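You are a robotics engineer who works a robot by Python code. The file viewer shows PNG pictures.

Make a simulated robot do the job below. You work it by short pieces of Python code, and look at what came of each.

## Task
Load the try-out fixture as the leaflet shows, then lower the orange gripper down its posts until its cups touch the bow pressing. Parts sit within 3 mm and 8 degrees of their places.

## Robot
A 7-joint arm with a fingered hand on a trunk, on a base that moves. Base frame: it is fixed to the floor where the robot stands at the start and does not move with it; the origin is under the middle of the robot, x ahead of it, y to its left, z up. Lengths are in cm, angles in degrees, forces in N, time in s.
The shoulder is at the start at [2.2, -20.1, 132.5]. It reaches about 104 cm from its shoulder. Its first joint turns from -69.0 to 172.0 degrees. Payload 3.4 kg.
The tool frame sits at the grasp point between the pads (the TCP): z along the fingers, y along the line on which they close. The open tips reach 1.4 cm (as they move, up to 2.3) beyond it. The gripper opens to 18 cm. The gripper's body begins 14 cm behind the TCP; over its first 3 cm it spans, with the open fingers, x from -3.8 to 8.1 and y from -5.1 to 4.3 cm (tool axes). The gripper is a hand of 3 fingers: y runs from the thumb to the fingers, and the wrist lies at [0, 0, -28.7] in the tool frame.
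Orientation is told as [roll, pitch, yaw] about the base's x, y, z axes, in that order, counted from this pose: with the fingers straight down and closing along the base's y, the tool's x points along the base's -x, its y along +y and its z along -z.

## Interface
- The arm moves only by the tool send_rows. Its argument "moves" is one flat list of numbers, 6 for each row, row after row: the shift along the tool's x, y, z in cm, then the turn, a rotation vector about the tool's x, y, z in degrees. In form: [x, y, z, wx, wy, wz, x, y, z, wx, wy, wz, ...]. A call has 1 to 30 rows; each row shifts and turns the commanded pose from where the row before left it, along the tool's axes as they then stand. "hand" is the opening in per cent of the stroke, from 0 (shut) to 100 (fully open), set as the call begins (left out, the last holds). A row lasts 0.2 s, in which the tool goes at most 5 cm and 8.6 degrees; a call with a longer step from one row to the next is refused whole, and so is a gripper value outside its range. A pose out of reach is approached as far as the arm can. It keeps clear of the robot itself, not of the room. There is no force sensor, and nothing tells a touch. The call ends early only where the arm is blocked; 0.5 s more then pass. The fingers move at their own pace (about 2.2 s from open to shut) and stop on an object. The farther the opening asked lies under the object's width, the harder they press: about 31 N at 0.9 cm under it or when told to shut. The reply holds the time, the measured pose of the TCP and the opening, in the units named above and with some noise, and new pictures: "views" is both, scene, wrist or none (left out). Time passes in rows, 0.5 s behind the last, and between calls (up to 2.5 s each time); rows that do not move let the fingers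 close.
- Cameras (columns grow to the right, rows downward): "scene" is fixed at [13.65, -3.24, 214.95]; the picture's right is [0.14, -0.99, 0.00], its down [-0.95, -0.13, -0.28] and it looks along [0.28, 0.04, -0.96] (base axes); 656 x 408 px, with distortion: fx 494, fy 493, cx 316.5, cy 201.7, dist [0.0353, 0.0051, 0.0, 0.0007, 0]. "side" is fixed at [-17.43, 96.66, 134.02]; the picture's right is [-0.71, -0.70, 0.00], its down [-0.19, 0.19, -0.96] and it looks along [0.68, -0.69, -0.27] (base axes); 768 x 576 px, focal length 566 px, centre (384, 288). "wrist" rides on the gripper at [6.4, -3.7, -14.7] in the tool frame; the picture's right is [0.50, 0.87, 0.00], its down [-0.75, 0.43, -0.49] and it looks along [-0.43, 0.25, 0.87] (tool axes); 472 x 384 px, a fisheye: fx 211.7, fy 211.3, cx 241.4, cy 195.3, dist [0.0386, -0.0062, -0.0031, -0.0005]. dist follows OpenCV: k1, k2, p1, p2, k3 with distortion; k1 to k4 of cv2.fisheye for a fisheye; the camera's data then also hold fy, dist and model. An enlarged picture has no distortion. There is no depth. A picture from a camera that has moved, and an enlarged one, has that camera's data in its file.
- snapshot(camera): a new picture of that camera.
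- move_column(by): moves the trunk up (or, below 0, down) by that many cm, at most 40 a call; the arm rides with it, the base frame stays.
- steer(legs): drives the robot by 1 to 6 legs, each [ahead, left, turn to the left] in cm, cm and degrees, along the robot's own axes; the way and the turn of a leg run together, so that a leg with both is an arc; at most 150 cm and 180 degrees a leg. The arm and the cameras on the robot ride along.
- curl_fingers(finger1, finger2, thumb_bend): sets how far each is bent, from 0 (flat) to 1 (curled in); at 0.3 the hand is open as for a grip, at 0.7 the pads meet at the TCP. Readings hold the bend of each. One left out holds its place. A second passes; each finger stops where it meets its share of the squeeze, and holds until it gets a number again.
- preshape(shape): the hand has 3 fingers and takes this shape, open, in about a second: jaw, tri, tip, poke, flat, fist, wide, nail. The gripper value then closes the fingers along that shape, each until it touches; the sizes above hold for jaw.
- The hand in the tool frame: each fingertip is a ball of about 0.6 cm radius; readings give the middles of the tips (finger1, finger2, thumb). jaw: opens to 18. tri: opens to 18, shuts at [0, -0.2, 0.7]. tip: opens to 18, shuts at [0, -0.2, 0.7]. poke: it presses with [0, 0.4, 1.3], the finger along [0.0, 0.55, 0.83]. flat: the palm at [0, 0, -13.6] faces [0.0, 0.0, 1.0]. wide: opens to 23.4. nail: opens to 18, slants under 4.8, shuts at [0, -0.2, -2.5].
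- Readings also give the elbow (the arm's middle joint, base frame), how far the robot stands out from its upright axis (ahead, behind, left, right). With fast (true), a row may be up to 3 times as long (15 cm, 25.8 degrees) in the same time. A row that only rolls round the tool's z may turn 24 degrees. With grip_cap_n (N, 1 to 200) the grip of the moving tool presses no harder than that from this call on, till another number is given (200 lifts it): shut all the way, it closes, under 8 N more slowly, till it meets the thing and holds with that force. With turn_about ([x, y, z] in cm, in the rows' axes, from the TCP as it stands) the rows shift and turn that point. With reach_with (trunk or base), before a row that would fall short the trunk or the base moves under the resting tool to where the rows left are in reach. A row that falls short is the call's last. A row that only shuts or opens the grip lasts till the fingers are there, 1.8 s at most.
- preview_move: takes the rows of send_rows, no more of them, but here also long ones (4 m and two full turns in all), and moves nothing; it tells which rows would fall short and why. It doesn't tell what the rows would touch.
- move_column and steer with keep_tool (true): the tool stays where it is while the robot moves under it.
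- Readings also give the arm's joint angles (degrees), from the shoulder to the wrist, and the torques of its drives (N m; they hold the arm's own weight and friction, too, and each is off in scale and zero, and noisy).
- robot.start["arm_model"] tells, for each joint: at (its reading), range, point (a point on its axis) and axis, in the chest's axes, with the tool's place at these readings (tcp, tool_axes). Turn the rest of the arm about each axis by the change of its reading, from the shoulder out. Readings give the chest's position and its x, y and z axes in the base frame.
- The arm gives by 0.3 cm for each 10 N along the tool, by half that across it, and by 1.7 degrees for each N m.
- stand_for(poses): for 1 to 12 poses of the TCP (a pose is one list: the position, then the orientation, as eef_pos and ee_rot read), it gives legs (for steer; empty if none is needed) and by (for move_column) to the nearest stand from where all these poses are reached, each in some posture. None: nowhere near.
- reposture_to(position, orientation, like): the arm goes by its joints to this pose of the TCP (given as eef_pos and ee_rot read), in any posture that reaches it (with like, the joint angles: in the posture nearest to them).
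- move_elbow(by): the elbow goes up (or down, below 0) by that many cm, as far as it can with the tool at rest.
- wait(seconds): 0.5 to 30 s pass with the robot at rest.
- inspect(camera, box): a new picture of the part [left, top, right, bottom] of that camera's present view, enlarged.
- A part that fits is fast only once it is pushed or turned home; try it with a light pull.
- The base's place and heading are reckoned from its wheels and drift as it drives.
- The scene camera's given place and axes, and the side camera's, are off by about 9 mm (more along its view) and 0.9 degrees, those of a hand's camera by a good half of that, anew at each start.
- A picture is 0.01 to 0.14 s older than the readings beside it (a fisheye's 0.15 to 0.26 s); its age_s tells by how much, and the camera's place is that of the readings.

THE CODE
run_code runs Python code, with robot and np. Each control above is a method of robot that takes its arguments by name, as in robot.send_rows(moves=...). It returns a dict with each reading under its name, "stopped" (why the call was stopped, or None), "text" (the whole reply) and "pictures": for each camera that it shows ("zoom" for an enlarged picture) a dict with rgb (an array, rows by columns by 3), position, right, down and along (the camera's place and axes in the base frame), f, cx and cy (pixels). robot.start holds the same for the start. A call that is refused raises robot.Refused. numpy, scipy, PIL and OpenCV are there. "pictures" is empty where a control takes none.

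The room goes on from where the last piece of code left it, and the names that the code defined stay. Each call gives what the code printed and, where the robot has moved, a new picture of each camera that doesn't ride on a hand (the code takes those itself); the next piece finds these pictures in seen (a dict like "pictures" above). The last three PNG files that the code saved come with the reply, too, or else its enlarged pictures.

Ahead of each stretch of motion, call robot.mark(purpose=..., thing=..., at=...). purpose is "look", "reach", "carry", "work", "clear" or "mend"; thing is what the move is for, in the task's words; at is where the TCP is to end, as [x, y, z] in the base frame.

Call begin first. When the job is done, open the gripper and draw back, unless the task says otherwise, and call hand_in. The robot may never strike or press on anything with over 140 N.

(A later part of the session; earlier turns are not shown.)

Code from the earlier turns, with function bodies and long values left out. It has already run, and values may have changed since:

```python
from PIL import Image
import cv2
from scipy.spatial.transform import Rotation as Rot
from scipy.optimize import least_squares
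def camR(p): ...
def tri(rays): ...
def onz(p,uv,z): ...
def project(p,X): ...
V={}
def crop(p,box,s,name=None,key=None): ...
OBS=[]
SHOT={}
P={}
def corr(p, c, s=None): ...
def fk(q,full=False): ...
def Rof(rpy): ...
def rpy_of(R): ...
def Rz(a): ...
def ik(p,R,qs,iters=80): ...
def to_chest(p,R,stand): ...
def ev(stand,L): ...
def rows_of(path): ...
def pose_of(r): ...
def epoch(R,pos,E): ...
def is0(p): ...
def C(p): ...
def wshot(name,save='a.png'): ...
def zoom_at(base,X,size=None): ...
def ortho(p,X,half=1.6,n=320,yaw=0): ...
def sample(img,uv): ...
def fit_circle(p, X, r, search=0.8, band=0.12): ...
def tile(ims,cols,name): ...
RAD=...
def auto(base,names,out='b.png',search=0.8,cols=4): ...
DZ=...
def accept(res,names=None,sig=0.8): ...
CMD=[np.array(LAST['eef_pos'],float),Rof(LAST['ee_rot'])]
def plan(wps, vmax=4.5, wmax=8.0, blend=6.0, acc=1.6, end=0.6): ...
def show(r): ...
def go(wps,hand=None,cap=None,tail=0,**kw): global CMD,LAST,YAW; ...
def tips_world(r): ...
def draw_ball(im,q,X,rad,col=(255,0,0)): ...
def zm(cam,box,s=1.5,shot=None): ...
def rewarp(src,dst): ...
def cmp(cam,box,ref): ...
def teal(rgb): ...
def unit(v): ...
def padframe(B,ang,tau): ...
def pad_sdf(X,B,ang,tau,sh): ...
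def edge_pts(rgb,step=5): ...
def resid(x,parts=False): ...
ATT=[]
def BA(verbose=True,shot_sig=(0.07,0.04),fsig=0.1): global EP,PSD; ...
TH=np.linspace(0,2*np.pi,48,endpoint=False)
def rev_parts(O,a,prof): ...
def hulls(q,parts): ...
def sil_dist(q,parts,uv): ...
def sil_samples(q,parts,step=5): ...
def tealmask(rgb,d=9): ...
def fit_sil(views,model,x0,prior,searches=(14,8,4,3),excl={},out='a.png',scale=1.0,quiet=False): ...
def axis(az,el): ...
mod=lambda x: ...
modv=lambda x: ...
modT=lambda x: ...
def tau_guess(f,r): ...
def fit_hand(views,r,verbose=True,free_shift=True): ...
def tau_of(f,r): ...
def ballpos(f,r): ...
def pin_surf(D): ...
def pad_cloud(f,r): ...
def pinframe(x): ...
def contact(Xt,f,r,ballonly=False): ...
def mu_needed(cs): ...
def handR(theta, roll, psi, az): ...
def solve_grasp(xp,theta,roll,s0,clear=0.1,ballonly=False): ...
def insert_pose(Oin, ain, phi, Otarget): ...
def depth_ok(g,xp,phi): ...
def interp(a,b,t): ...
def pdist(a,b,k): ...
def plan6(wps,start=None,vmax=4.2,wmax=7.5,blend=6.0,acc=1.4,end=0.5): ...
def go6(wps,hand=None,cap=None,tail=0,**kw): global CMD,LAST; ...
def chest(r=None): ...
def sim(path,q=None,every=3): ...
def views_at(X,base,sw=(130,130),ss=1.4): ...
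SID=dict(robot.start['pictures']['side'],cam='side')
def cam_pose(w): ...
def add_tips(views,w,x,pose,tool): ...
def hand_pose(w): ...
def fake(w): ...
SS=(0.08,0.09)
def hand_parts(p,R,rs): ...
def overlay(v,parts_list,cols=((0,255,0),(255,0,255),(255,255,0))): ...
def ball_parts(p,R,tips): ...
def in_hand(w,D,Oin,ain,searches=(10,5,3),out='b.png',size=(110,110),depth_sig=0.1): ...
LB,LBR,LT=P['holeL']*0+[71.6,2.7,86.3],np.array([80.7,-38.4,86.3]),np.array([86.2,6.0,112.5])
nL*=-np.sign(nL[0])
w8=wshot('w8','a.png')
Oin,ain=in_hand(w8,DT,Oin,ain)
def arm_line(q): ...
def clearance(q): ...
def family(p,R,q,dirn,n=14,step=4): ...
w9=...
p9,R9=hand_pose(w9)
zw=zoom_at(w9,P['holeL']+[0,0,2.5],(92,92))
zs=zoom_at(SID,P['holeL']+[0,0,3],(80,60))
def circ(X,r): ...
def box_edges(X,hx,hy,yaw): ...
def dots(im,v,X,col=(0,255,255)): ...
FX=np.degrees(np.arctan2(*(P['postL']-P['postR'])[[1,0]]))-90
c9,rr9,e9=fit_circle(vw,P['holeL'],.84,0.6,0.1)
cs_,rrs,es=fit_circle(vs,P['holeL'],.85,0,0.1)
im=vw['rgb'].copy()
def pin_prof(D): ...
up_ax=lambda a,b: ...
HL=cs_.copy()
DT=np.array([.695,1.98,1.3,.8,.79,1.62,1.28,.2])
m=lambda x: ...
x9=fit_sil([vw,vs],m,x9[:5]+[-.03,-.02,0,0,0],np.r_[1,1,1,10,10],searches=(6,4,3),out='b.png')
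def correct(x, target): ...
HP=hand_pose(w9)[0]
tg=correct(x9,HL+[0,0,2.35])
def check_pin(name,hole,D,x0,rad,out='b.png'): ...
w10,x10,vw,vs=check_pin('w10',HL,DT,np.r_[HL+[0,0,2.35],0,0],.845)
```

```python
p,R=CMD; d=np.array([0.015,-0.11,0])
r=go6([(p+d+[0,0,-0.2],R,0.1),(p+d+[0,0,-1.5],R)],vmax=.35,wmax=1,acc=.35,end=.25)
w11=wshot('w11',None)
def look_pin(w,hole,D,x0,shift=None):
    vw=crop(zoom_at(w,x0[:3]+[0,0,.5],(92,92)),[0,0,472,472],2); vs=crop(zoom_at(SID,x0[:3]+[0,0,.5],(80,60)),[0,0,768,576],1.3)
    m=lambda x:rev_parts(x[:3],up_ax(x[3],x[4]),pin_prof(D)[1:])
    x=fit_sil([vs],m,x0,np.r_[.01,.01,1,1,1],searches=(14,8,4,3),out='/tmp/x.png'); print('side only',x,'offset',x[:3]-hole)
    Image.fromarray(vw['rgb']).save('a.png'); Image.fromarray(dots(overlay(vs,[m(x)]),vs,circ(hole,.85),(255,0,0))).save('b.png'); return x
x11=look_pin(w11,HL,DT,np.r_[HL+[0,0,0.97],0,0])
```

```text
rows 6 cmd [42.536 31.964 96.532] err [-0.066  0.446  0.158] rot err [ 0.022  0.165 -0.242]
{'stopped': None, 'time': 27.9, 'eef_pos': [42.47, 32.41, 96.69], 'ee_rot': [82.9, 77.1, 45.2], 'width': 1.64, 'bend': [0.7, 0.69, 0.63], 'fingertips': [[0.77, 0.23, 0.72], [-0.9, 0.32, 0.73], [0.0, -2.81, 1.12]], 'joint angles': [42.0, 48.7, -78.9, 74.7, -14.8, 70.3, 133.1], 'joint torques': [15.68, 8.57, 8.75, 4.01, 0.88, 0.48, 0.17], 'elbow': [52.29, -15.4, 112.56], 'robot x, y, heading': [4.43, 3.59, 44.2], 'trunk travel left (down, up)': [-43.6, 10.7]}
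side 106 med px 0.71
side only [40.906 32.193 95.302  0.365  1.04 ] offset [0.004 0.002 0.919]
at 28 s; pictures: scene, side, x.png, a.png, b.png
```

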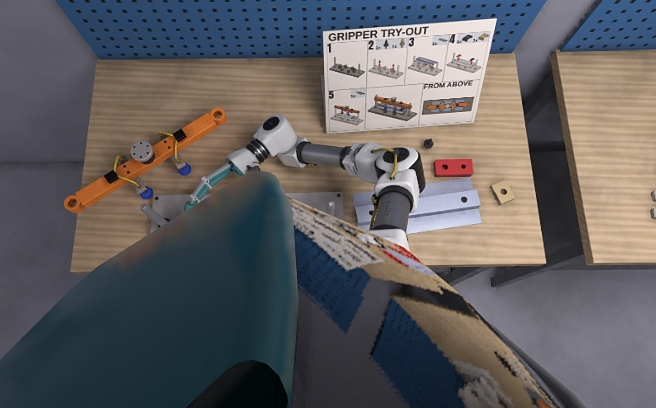

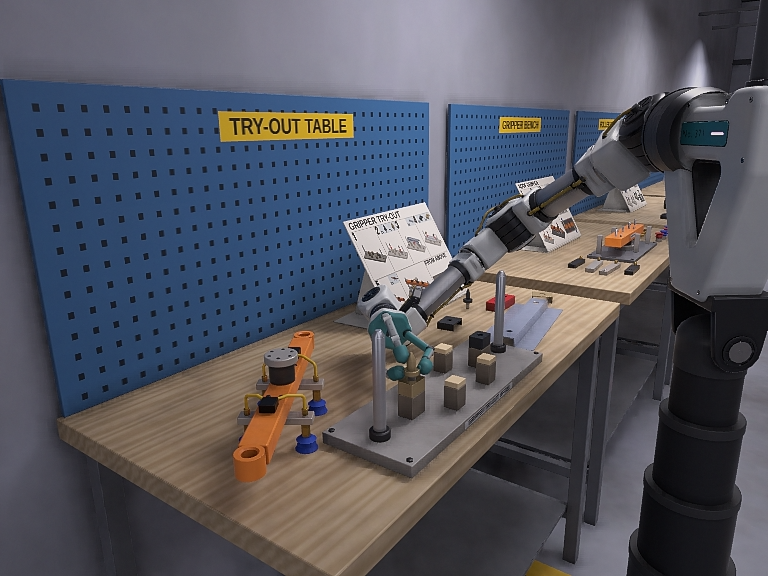

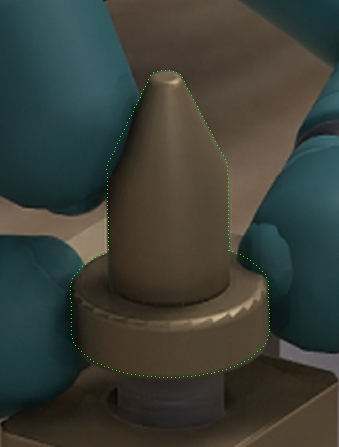

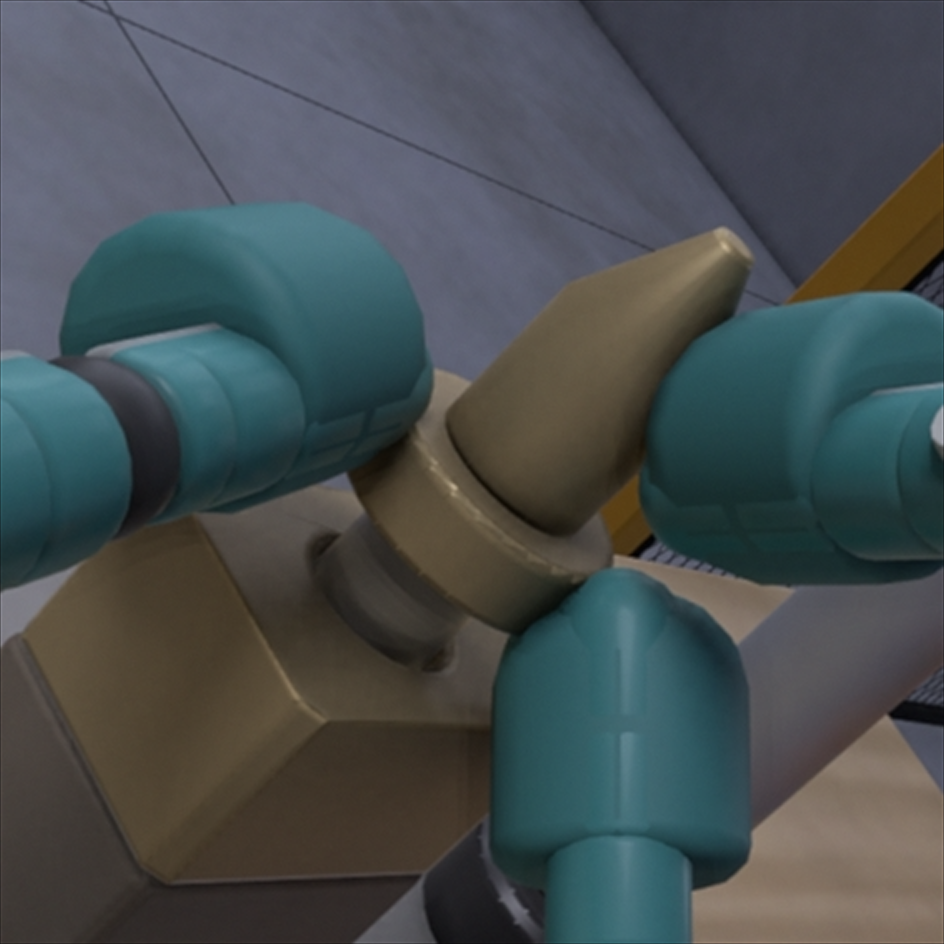

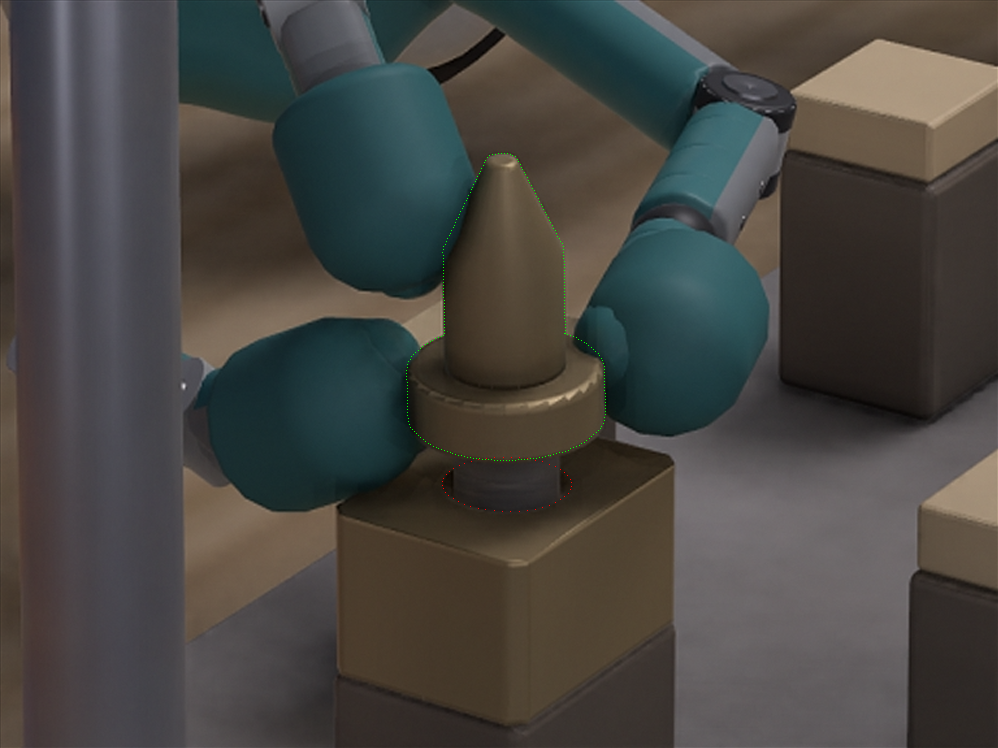

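```python
p,R=CMD
r=go6([(p+[0,0,-0.88],R)],vmax=.35,wmax=1,acc=.35,end=.2)
w12=wshot('w12',None); x12=look_pin(w12,HL,DT,np.r_[HL+[0,0,0.05],0,0])
```

```text
rows 4 cmd [42.536 31.964 95.652] err [-0.166  0.226  0.128] rot err [-0.09   0.337 -0.038]
{'stopped': None, 'time': 29.3, 'eef_pos': [42.37, 32.19, 95.78], 'ee_rot': [83.1, 77.3, 45.6], 'width': 1.68, 'bend': [0.69, 0.68, 0.64], 'fingertips': [[0.81, 0.51, 0.78], [-0.8, 0.6, 0.77], [-0.03, -2.57, 0.98]], 'joint angles': [41.5, 48.0, -79.1, 73.4, -14.8, 70.8, 132.3], 'joint torques': [16.3, 8.62, 8.88, 4.06, 1.05, -0.37, 0.2], 'elbow': [51.59, -15.28, 112.35], 'robot x, y, heading': [4.44, 3.59, 44.2], 'trunk travel left (down, up)': [-43.6, 10.7]}
side 109 med px 0.71
side only [40.924 32.191 94.42   0.06   0.48 ] offset [0.022 0.    0.037]
at 29 s; pictures: scene, side, x.png, a.png, b.png
```

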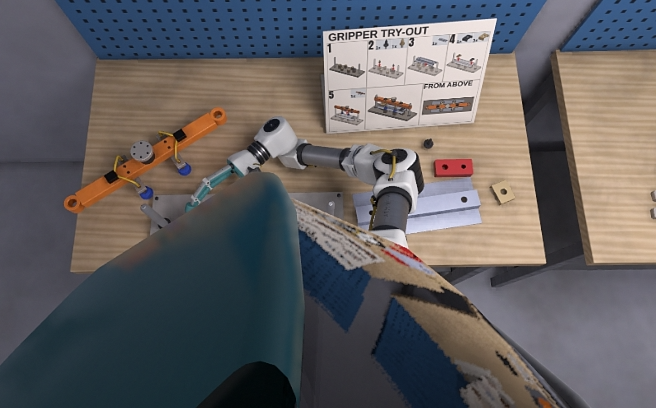

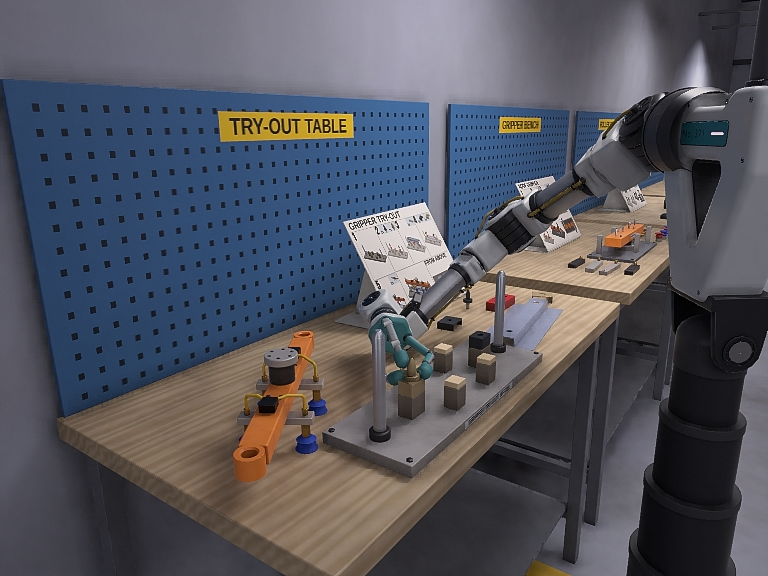

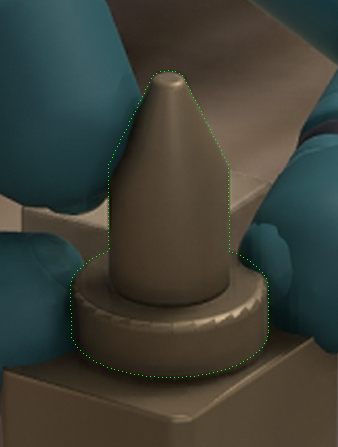

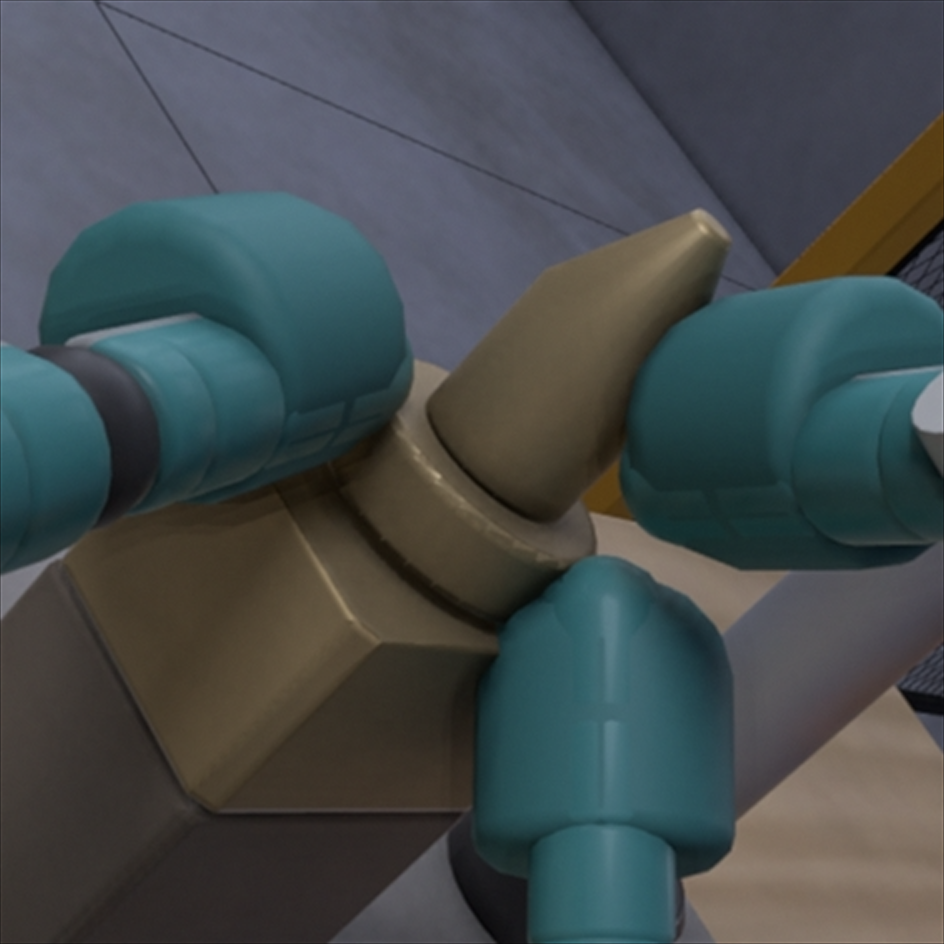

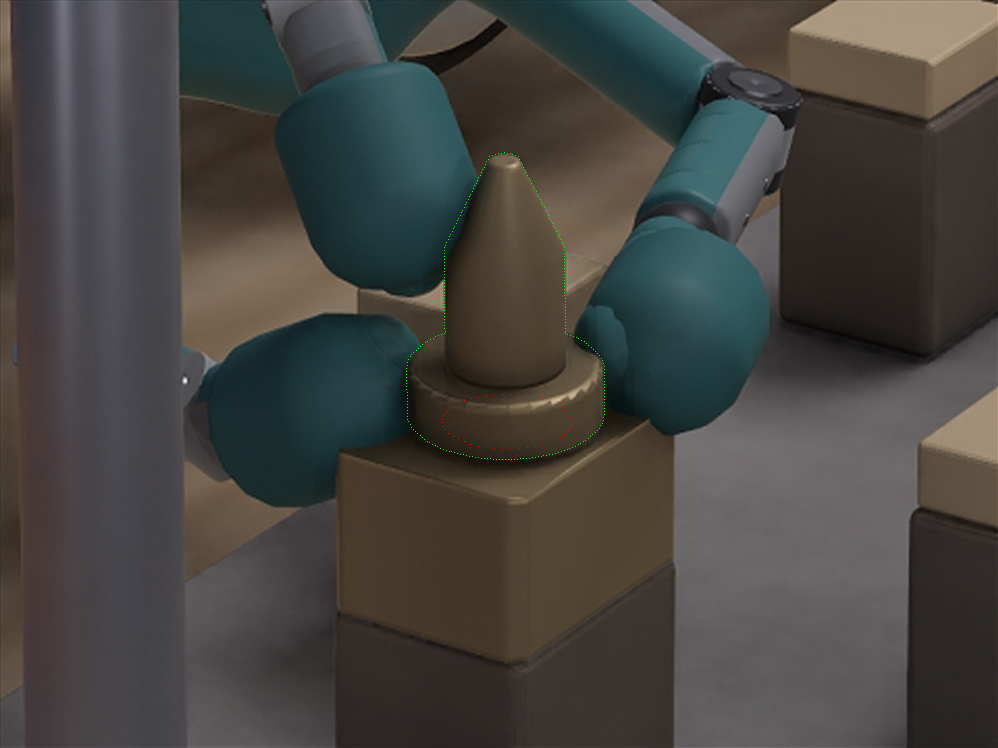

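```python
robot.mark(purpose='clear',thing='tan locating pin',at=[46,30,110])
LAST=robot.curl_fingers(thumb_bend=0.53); show(LAST)
p,R=CMD
r=go6([(p+0.75*R[:,1]+[0,0,.35],R,0.4),(p+0.9*R[:,1]-1.0*R[:,2]+[0,0,7],R)],vmax=2,wmax=3,acc=.55,end=1.2)
vs=crop(zoom_at(SID,HL+[0,0,3],(80,60)),[0,0,768,576],1.3)
m=lambda x:rev_parts(x[:3],up_ax(x[3],x[4]),pin_prof(DT)[1:])
x=fit_sil([vs],m,np.r_[HL,0,0],np.r_[.01,.01,1,1,1],searches=(8,4,3),out='a.png'); print(x[:3]-HL,x[3:])
vb=[zm('scene',[405,125,455,160],1.0),zm('side',[445,280,495,318],.7)]
Image.fromarray(vb[0]['rgb']).save('b.png')
RB_=Rof([0,0,45]); PBp=np.array([P['pinB'][0],P['pinB'][1],100.5])
a=(CMD[0]+[4,-3,11],CMD[1])
wps=[a,(np.array([58,3,119.]),interp(a,(PBp,RB_),.6)[1],14),(PBp+[-1,1,7],RB_),(PBp,RB_)]
path=plan6(wps)
for i,(p,R) in enumerate(path):
    pts=np.array([p,p-14*R[:,2],p-28.7*R[:,2],p+R@[8,-4.5,-15]])
    dpost=min(np.linalg.norm(x-np.r_[P[k][:2],min(x[2],105.5)]) for x in pts for k in ('postL','postR'))
    if i%3==0: print(i,p.round(0),'wrist',pts[2].round(0),'leaflet',((pts-LB)@nL).round(0),'post %.0f'%dpost)
print(len(path),robot.preview_move(moves=rows_of(path)[:180])['text'])
```

```text
{'stopped': None, 'time': 30.8, 'eef_pos': [42.61, 32.32, 95.79], 'ee_rot': [82.8, 77.4, 45.2], 'width': 3.98, 'bend': [0.69, 0.69, 0.52], 'fingertips': [[0.8, 0.34, 0.79], [-0.61, 0.4, 0.75], [-0.07, -5.04, 0.77]], 'joint angles': [41.5, 48.0, -79.1, 73.4, -14.7, 70.7, 132.3], 'joint torques': [15.55, 8.49, 8.21, 4.05, 0.6, 0.51, 0.2], 'elbow': [51.78, -15.36, 112.14], 'robot x, y, heading': [4.43, 3.59, 44.2], 'trunk travel left (down, up)': [-43.6, 10.7]}
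rows 7 cmd [ 43.858  32.052 102.883] err [-0.068  0.198  0.167] rot err [-0.167  0.259 -0.05 ]
{'stopped': None, 'time': 32.7, 'eef_pos': [43.79, 32.25, 103.05], 'ee_rot': [82.6, 77.3, 45.1], 'width': 3.49, 'bend': [0.69, 0.69, 0.53], 'fingertips': [[0.8, 0.34, 0.79], [-0.68, 0.42, 0.73], [0.02, -4.54, 0.73]], 'joint angles': [45.8, 52.9, -77.2, 81.1, -14.7, 68.8, 139.3], 'joint torques': [16.24, 9.55, 9.29, 4.12, 0.82, 0.3, 0.2], 'elbow': [53.13, -16.98, 115.67], 'robot x, y, heading': [4.43, 3.59, 44.2], 'trunk travel left (down, up)': [-43.6, 10.7]}
side 169 med px 0.48
[-0.035  0.005 -0.013] [-0.607  0.61 ]
0 [ 44.  32. 103.] wrist [ 67.  15. 104.] leaflet [26. 19. 11. 26.] post 10
3 [ 46.  30. 109.] wrist [ 69.  13. 110.] leaflet [28. 20. 12. 27.] post 13
6 [ 50.  23. 115.] wrist [ 74.   9. 122.] leaflet [29. 22. 14. 29.] post 23
9 [ 54.  14. 117.] wrist [ 77.   5. 131.] leaflet [28. 23. 18. 30.] post 21
12 [ 58.   5. 117.] wrist [ 76.  -1. 139.] leaflet [27. 25. 23. 32.] post 18
15 [ 62.  -6. 115.] wrist [ 74.  -8. 141.] leaflet [24. 26. 27. 31.] post 20
18 [ 67. -17. 111.] wrist [ 72. -17. 139.] leaflet [20. 24. 29. 29.] post 27
21 [ 71. -25. 105.] wrist [ 71. -25. 133.] leaflet [15. 22. 29. 26.] post 35
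24 [ 72. -26. 100.] wrist [ 72. -26. 129.] leaflet [12. 19. 27. 24.] post 35
25 every row is in reach
fingertips at the last pose, as now bent (base frame): [[70.7, -25.8, 99.8], [71.7, -24.8, 99.9], [74.7, -28.7, 99.9]]
at 33 s; pictures: scene, side, a.png, b.png
```

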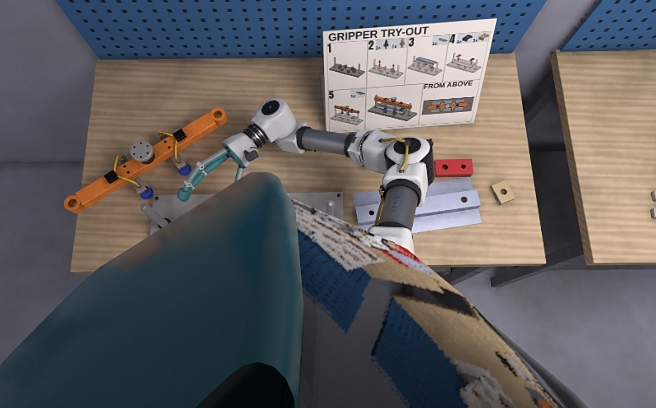

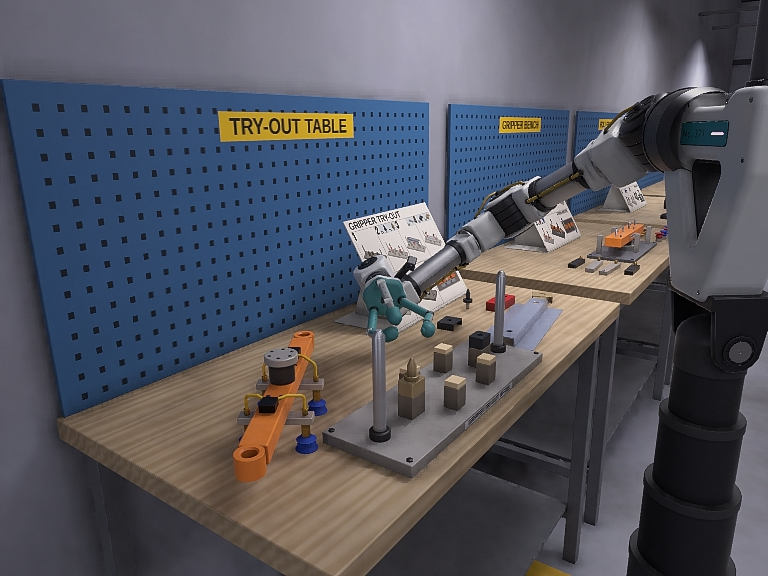

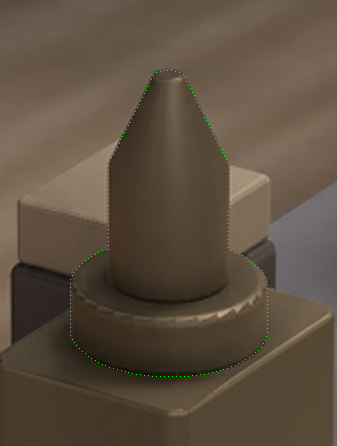

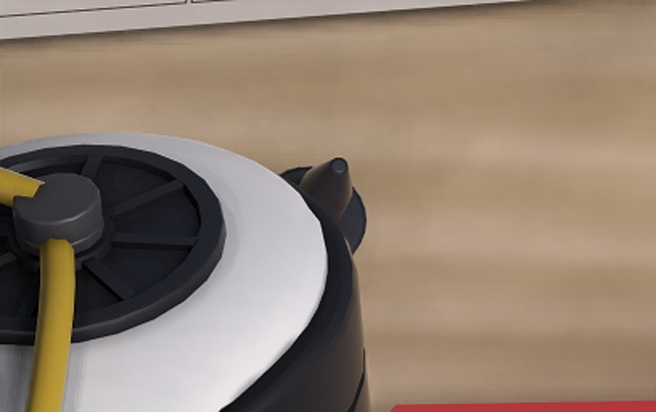

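```python
robot.mark(purpose='reach',thing='black locating pin',at=[71.6,-25.8,89.2])
BIAS=np.array([0,0.15,0.05])
a=(CMD[0]+[2,-3,12],CMD[1])
wps=[a,(np.array([55,2,120.]),interp(a,(PBp,RB_),.6)[1],14),(PBp+[-1,1,8],RB_),(PBp-BIAS,RB_)]
r=go6(wps,hand=25,vmax=4.0,wmax=7,acc=1.1,end=0.4)
w13=wshot('w13','a.png')
```

```text
rows 26 cmd [ 71.636 -25.979 100.45 ] err [-0.176  0.409  0.12 ] rot err [ 0.071  0.071 -0.2  ]
{'stopped': None, 'time': 38.9, 'eef_pos': [71.46, -25.57, 100.57], 'ee_rot': [0.1, 0.0, 44.8], 'width': 4.42, 'bend': [0.6, 0.6, 0.6], 'fingertips': [[2.46, 1.33, 0.82], [-2.47, 1.4, 0.76], [0.02, -2.92, 0.66]], 'joint angles': [75.8, 107.7, -86.1, 87.2, -85.2, 80.1, 68.6], 'joint torques': [2.04, 6.14, 10.71, 0.05, 0.95, -0.06, 0.19], 'elbow': [39.84, -42.02, 135.49], 'robot x, y, heading': [4.43, 3.59, 44.2], 'trunk travel left (down, up)': [-43.6, 10.7]}
at 39 s; pictures: scene, side, a.png
```

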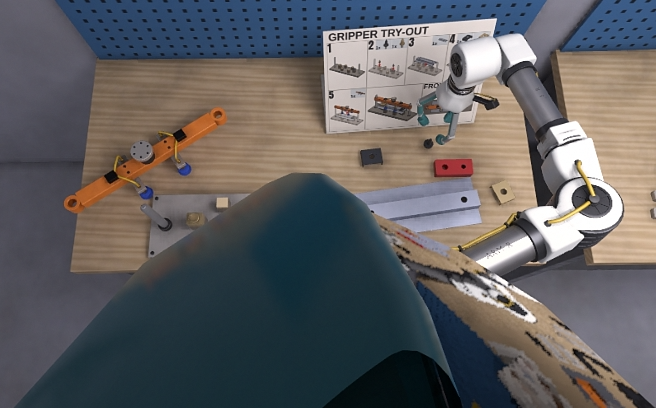

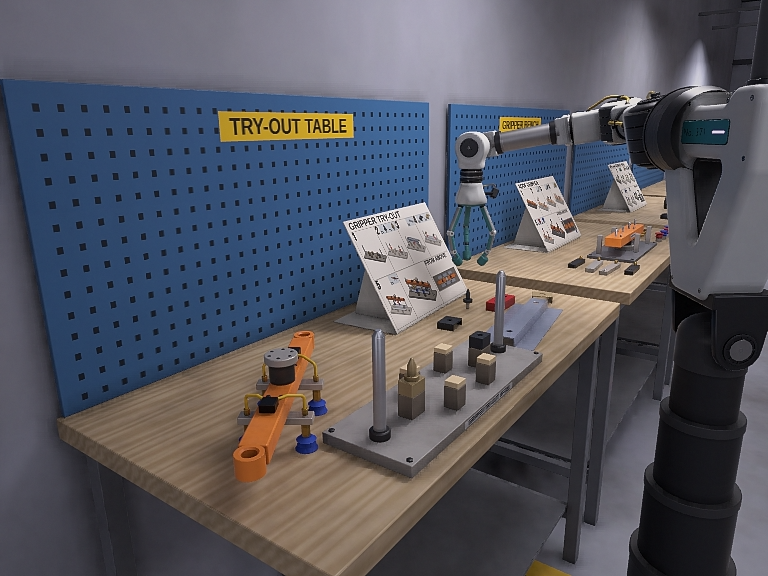

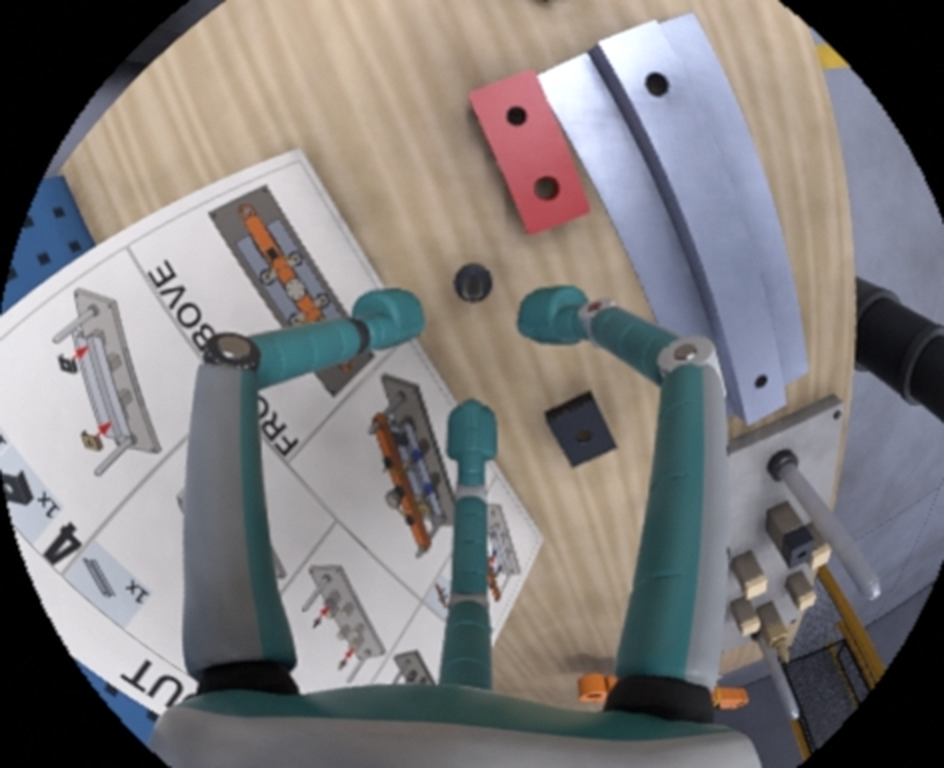

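```python
def hand_in_view(v,p,R,rs,searches=(12,6,3,3)):
    # 2-D shift (across the view) of the pad outlines in a fixed camera
    q=C(v); a=cv2.GaussianBlur(v['rgb'].astype(np.float32),(0,0),1.0); T=tealmask(v['rgb'],1); Rc=camR(q)
    vd=unit(p-q['position']); e1=unit(np.cross(vd,[0,0,1.])); e2=np.cross(vd,e1); x=np.zeros(2)
    m=lambda x:hand_parts(p+x[0]*e1+x[1]*e2,R,rs); h,w=T.shape
    tv=lambda u:T[np.clip(u[:,1],0,h-1).astype(int),np.clip(u[:,0],0,w-1).astype(int)]
    for sr in searches:
        pp,n=sil_samples(q,m(x),5); parts=m(x); n=n*np.sign(sil_dist(q,parts,pp+2*n)-sil_dist(q,parts,pp-2*n))[:,None]
        s=np.arange(-sr,sr+.01,.25); I=sample(a,pp[:,None]+n[:,None]*s[None,:,None])
        g=cv2.GaussianBlur(np.linalg.norm(np.gradient(I,axis=1),axis=2),(9,1),2); e=pp+n*s[g.argmax(1)][:,None]
        k=(tv(e-5*n)>0)&(tv(e+5*n)==0); e=e[k]
        sol=least_squares(lambda x:sil_dist(q,m(x),e),x,loss='cauchy',f_scale=max(1,sr/4),jac='3-point'); x=sol.x
    print(v['cam'],'pads',len(e),'of',len(pp),'med px %.2f'%np.median(np.abs(sol.fun)),'shift',x[0]*e1+x[1]*e2); return x[0]*e1+x[1]*e2
def reg_hand(w,views,rs):
    p,R=hand_pose(w); pc,Rc=cam_pose(w); n='tcp_'+w['shot']; c=np.array([0,0,.7])
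    for v in views:
        d=hand_in_view(v,p,R,rs); key='h_%s_%s'%(w['shot'],v['cam']); V[key]=v
        OBS.append((key,n,project(C(v),p+R@c+d)[0],1.0))
    P[n]=p+R@c; ATT.append((n,w['shot'],pc+Rc@c,0.02))
r13=auto(w13,['bowS','bowL','capB','redL','redS','boltNR','holeR'],'c.png',search=0.5)
H13=views_at(np.r_[P['pinB'][:2],99.0],w13)
xh=fit_hand(H13[:1],fake(w13))
reg_hand(w13,H13[1:],xh[:3])
accept(r13,['bowS','capB','redS'],0.9); accept(r13,['bowL','redL'],1.3); accept(r13,['boltNR'],2)
BA(['pinB','holeL','holeR','flNL','capT','capB','bowS','bowL'],shot_sig=SS)
vb=[zm('scene',[405,125,455,160],1.0),zm('side',[445,280,495,318],.7),crop(zoom_at(w13,P['pinB']-[0,0,3],(60,60)),[0,0,472,472],1.2)]
DB=np.array([.495,1.98,1.3,.8,.59,1.6,1.3,.2])
mB=lambda x:rev_parts(x[:3],up_ax(x[3],x[4]),pin_prof(DB))
xB=fit_sil(vb,mB,np.r_[P['pinB']-[0,0,3.75],0,0],np.r_[1,1,1,1,1],searches=(8,4,3),out='b.png',scale=1.3); print(xB,'hand',hand_pose(w13)[0],'bias',hand_pose(w13)[0]-CMD[0])
```

```text
bowS d [-0.023  0.041] r 0.688 e 0.014
bowL d [0.054 0.049] r 0.814 e 0.008
capB d [-0.023  0.003] r 0.655 e 0.007
redL d [0.023 0.038] r 0.849 e 0.003
redS d [-0.008  0.032] r 0.649 e 0.003
boltNR d [-0.002  0.049] r 0.510 e 0.018
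holeR d [0.009 0.033] r 0.602 e 0.020
r [2.85  2.897 2.899] z [0.75  0.733 0.768] tau [38.506 38.814 25.155]
shift (base axes) [[0.013 0.003 0.001]] [297] [0.005]
scene pads 198 of 262 med px 0.50 shift [ 0.007 -0.028  0.009]
side pads 221 of 261 med px 0.50 shift [-0.003  0.013 -0.055]
chi2 59.6 dof 228 EP [ 0.082 -0.041 -0.26 ]
scene [-0.148  0.11   0.015 -0.478  0.018  0.167 -0.001] +- [0.102 0.094 0.12  0.228 0.232 0.262]
side [ 0.275 -0.015 -0.833 -0.302 -0.282  0.795  0.009] +- [0.058 0.12  0.083 0.313 0.143 0.369]
wrist [-0.019 -0.079  0.238  0.446  0.34  -0.871 -0.013] +- [0.077 0.111 0.099 0.037 0.028 0.051]
w0 [ 0.035 -0.001 -0.021 -0.008 -0.017 -0.017]
w1 [-0.002 -0.006  0.008 -0.01  -0.036  0.017]
w13 [ 0.018 -0.014  0.019  0.009 -0.018 -0.032]
w2 [-0.03  -0.002 -0.026 -0.045  0.027  0.081]
w4 [ 0.004  0.002  0.     0.042  0.03  -0.055]
pinB [ 71.623 -25.821  91.788] [0.08  0.076 0.088]
holeL [40.912 32.185 94.4  ] [0.157 0.152 0.075]
holeR [44.577  7.497 94.403] [0.112 0.105 0.074]
flNL [ 42.466 -10.337  86.32 ] [0.095 0.093 0.078]
capT [ 60.593 -46.785  87.879] [0.061 0.062 0.065]
capB [ 66.185 -10.841  87.864] [0.078 0.069 0.065]
bowS [ 49.903 -12.301  88.498] [0.082 0.077 0.068]
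bowL [ 56.794 -36.276  88.486] [0.06  0.061 0.067]
scene 78 med px 0.63
side 114 med px 0.49
wrist 114 med px 0.73
[ 71.599 -25.819  88.028  -0.024  -0.012] hand [ 71.509 -25.708 100.522] bias [-0.128  0.271  0.072]
at 39 s; pictures: c.png, b.png
```

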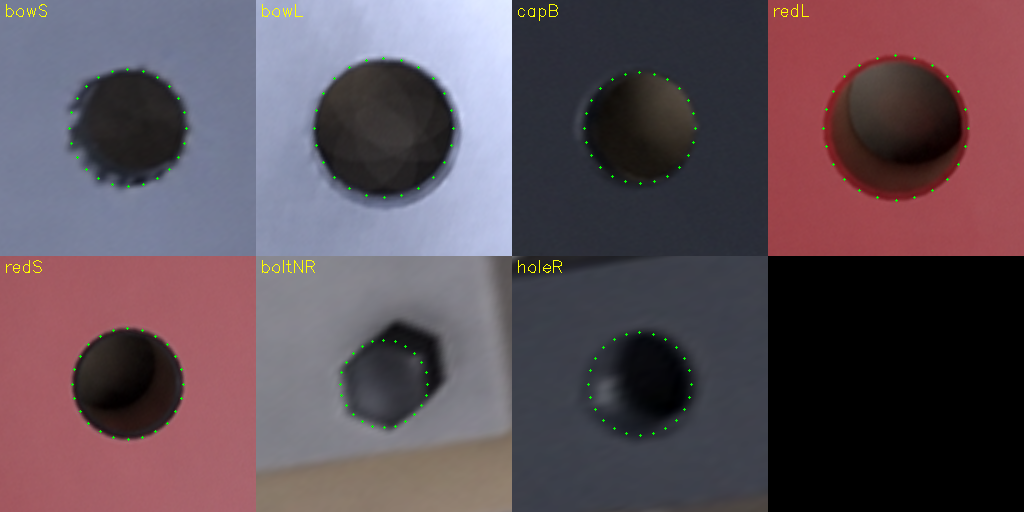

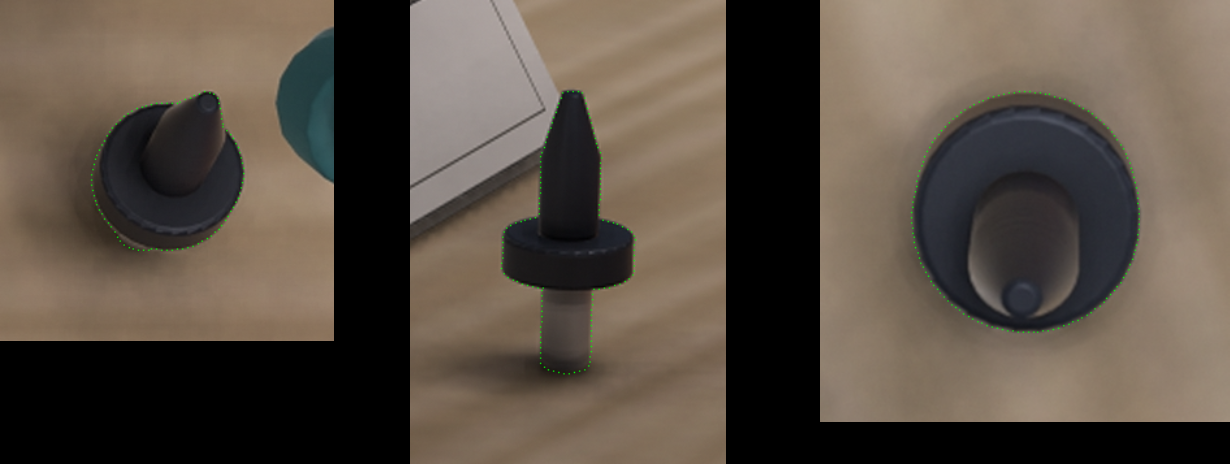

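```python
BIAS=hand_pose(w13)[0]-CMD[0]; tgt=np.r_[xB[:2],89.27]
r=go6([(tgt-BIAS+[0,0,6],CMD[1],2),(tgt-BIAS,CMD[1])],vmax=1.8,wmax=3,acc=0.7,end=0.25)
w14=wshot('w14',None); H14=views_at(xB[:3]+[0,0,1],w14)
def locate(w,views,rs):
    p,R=hand_pose(w); rays=[]
    for v in views:
        d=hand_in_view(v,p,R,rs); o=C(v)['position']; rays.append((o,unit(p+d-o)))
    X,e=tri(rays); SHOT[w['shot']]=SHOT.get(w['shot'],np.zeros(6))+np.r_[0,0,0,X-p]; print('hand',X,'miss',np.round(e,3),'bias',X-CMD[0]); return X
X=locate(w14,H14[1:],(2.87,2.89,2.9))
x=fit_sil(H14,mB,xB,np.r_[1,1,1,1,1],searches=(8,4,3),out='b.png'); print('pin',x,'hand-pin',X-x[:3])
Image.fromarray(H14[0]['rgb']).save('a.png')
```

```text
rows 10 cmd [ 71.727 -26.09   89.198] err [-0.077  0.39   0.002] rot err [ 0.071  0.071 -0.2  ]
{'stopped': None, 'time': 41.3, 'eef_pos': [71.65, -25.7, 89.2], 'ee_rot': [0.1, 0.0, 44.8], 'width': 4.42, 'bend': [0.6, 0.6, 0.6], 'fingertips': [[2.46, 1.33, 0.82], [-2.47, 1.4, 0.76], [0.02, -2.92, 0.66]], 'joint angles': [72.0, 102.4, -100.0, 82.5, -81.9, 62.9, 67.2], 'joint torques': [2.67, 7.82, 9.15, 0.07, 0.92, -0.24, 0.19], 'elbow': [42.84, -40.26, 134.27], 'robot x, y, heading': [4.43, 3.59, 44.2], 'trunk travel left (down, up)': [-43.6, 10.7]}
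scene pads 168 of 239 med px 0.50 shift [0.106 0.024 0.044]
side pads 180 of 257 med px 0.50 shift [0.09  0.054 0.029]
hand [ 71.713 -25.828  89.195] miss [0.002 0.002] bias [-0.014  0.262 -0.002]
wrist 144 med px 1.28
scene 80 med px 1.07
side 103 med px 0.78
pin [ 71.613 -25.823  87.981  -0.002  -0.862] hand-pin [ 0.1   -0.005  1.215]
at 41 s; pictures: scene, side, b.png, a.png
```

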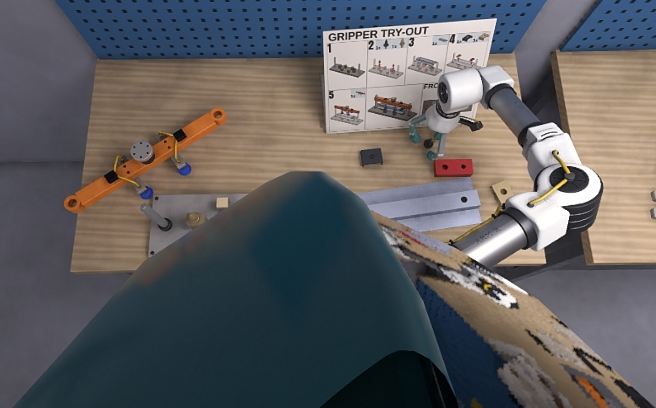

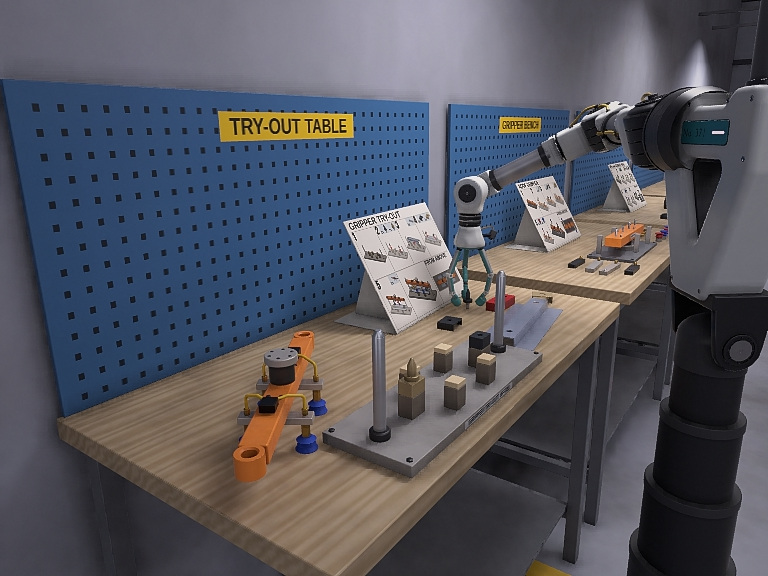

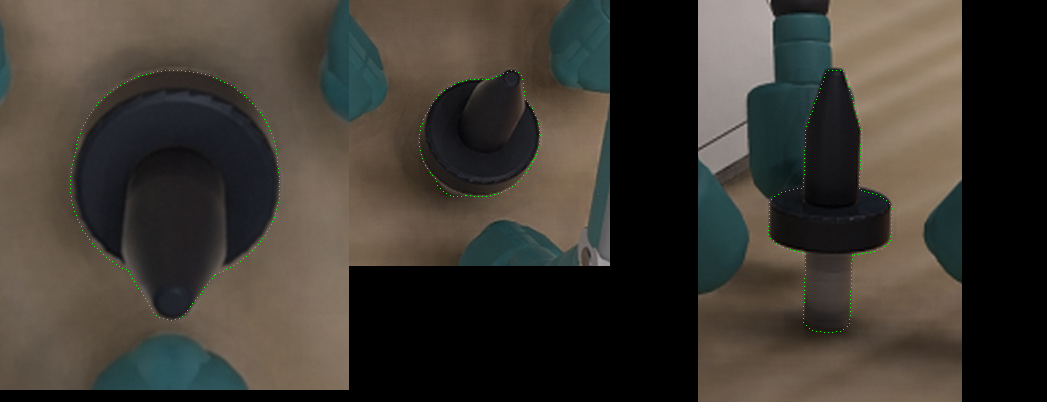

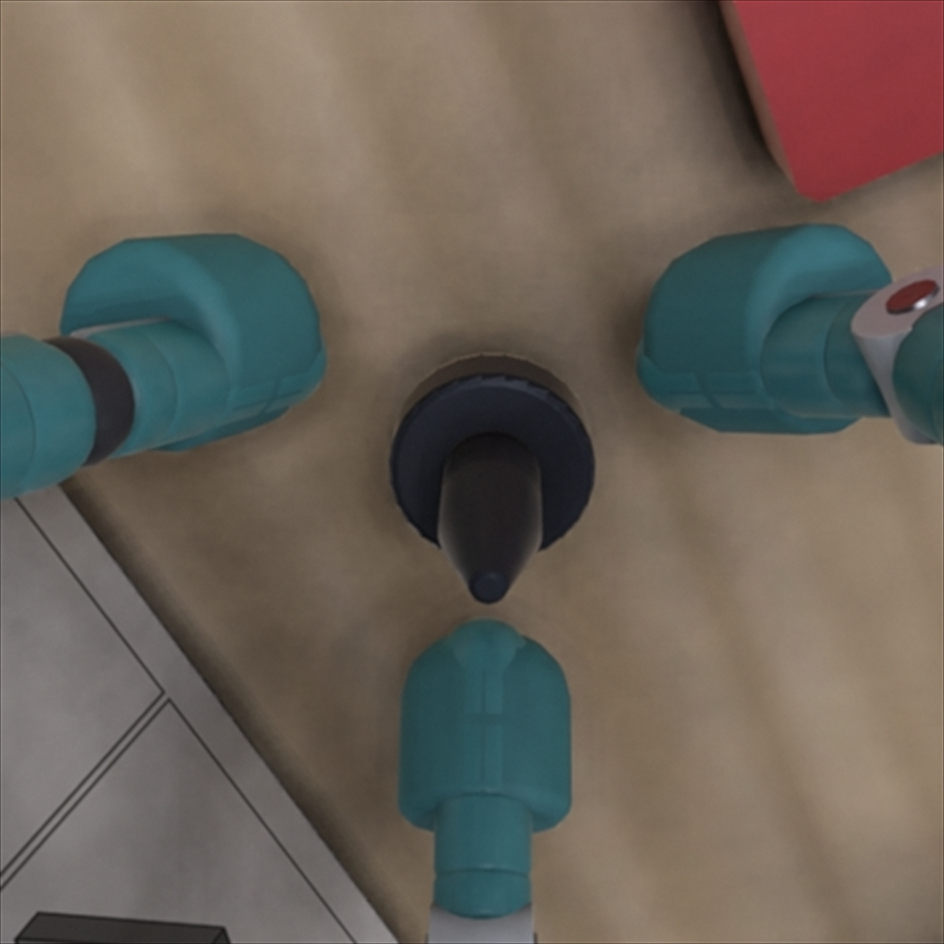

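```python
r=go6([(CMD[0]+[-0.11,0,0.06],CMD[1])])
r=go6([],hand=0,cap=7.5,tail=1)
w15=wshot('w15',None); H15=views_at(xB[:3]+[0,0,1],w15); SHOT['w15']=SHOT['w14'].copy()
x=fit_sil(H15[1:],mB,xB,np.r_[1,1,1,10,10],searches=(8,4,3),out='b.png'); print('pin',x)
Image.fromarray(H15[0]['rgb']).save('a.png')
```

```text
rows 1 cmd [ 71.617 -26.09   89.258] err [ 0.013  0.41  -0.058] rot err [ 0.141 -0.    -0.2  ]
{'stopped': None, 'time': 41.5, 'eef_pos': [71.63, -25.68, 89.2], 'ee_rot': [0.1, -0.1, 44.8], 'width': 4.42, 'bend': [0.6, 0.6, 0.6], 'fingertips': [[2.46, 1.33, 0.82], [-2.47, 1.4, 0.76], [0.02, -2.92, 0.66]], 'joint angles': [72.0, 102.4, -100.0, 82.5, -81.9, 62.9, 67.2], 'joint torques': [2.79, 8.75, 9.74, 0.16, 0.82, -0.08, 0.21], 'elbow': [42.84, -40.26, 134.27], 'robot x, y, heading': [4.43, 3.59, 44.2], 'trunk travel left (down, up)': [-43.6, 10.7]}
rows 1 cmd [ 71.617 -26.09   89.258] err [-0.147  0.45  -0.048] rot err [ 0.142  0.141 -0.2  ]
{'stopped': None, 'time': 43.0, 'eef_pos': [71.47, -25.64, 89.21], 'ee_rot': [0.2, 0.0, 44.8], 'width': 2.27, 'bend': [0.65, 0.65, 0.65], 'fingertips': [[1.36, 0.83, 0.75], [-1.5, 0.81, 0.73], [-0.01, -1.74, 0.77]], 'joint angles': [72.0, 102.5, -99.9, 82.8, -82.0, 62.9, 67.3], 'joint torques': [2.9, 7.95, 9.57, -0.08, 0.92, -0.15, 0.18], 'elbow': [42.82, -40.46, 134.42], 'robot x, y, heading': [4.43, 3.59, 44.2], 'trunk travel left (down, up)': [-43.6, 10.7]}
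scene 41 med px 0.9
side 49 med px 0.25
pin [ 71.635 -25.855  88.045  -0.143   0.749]
at 43 s; pictures: scene, side, b.png, a.png
```

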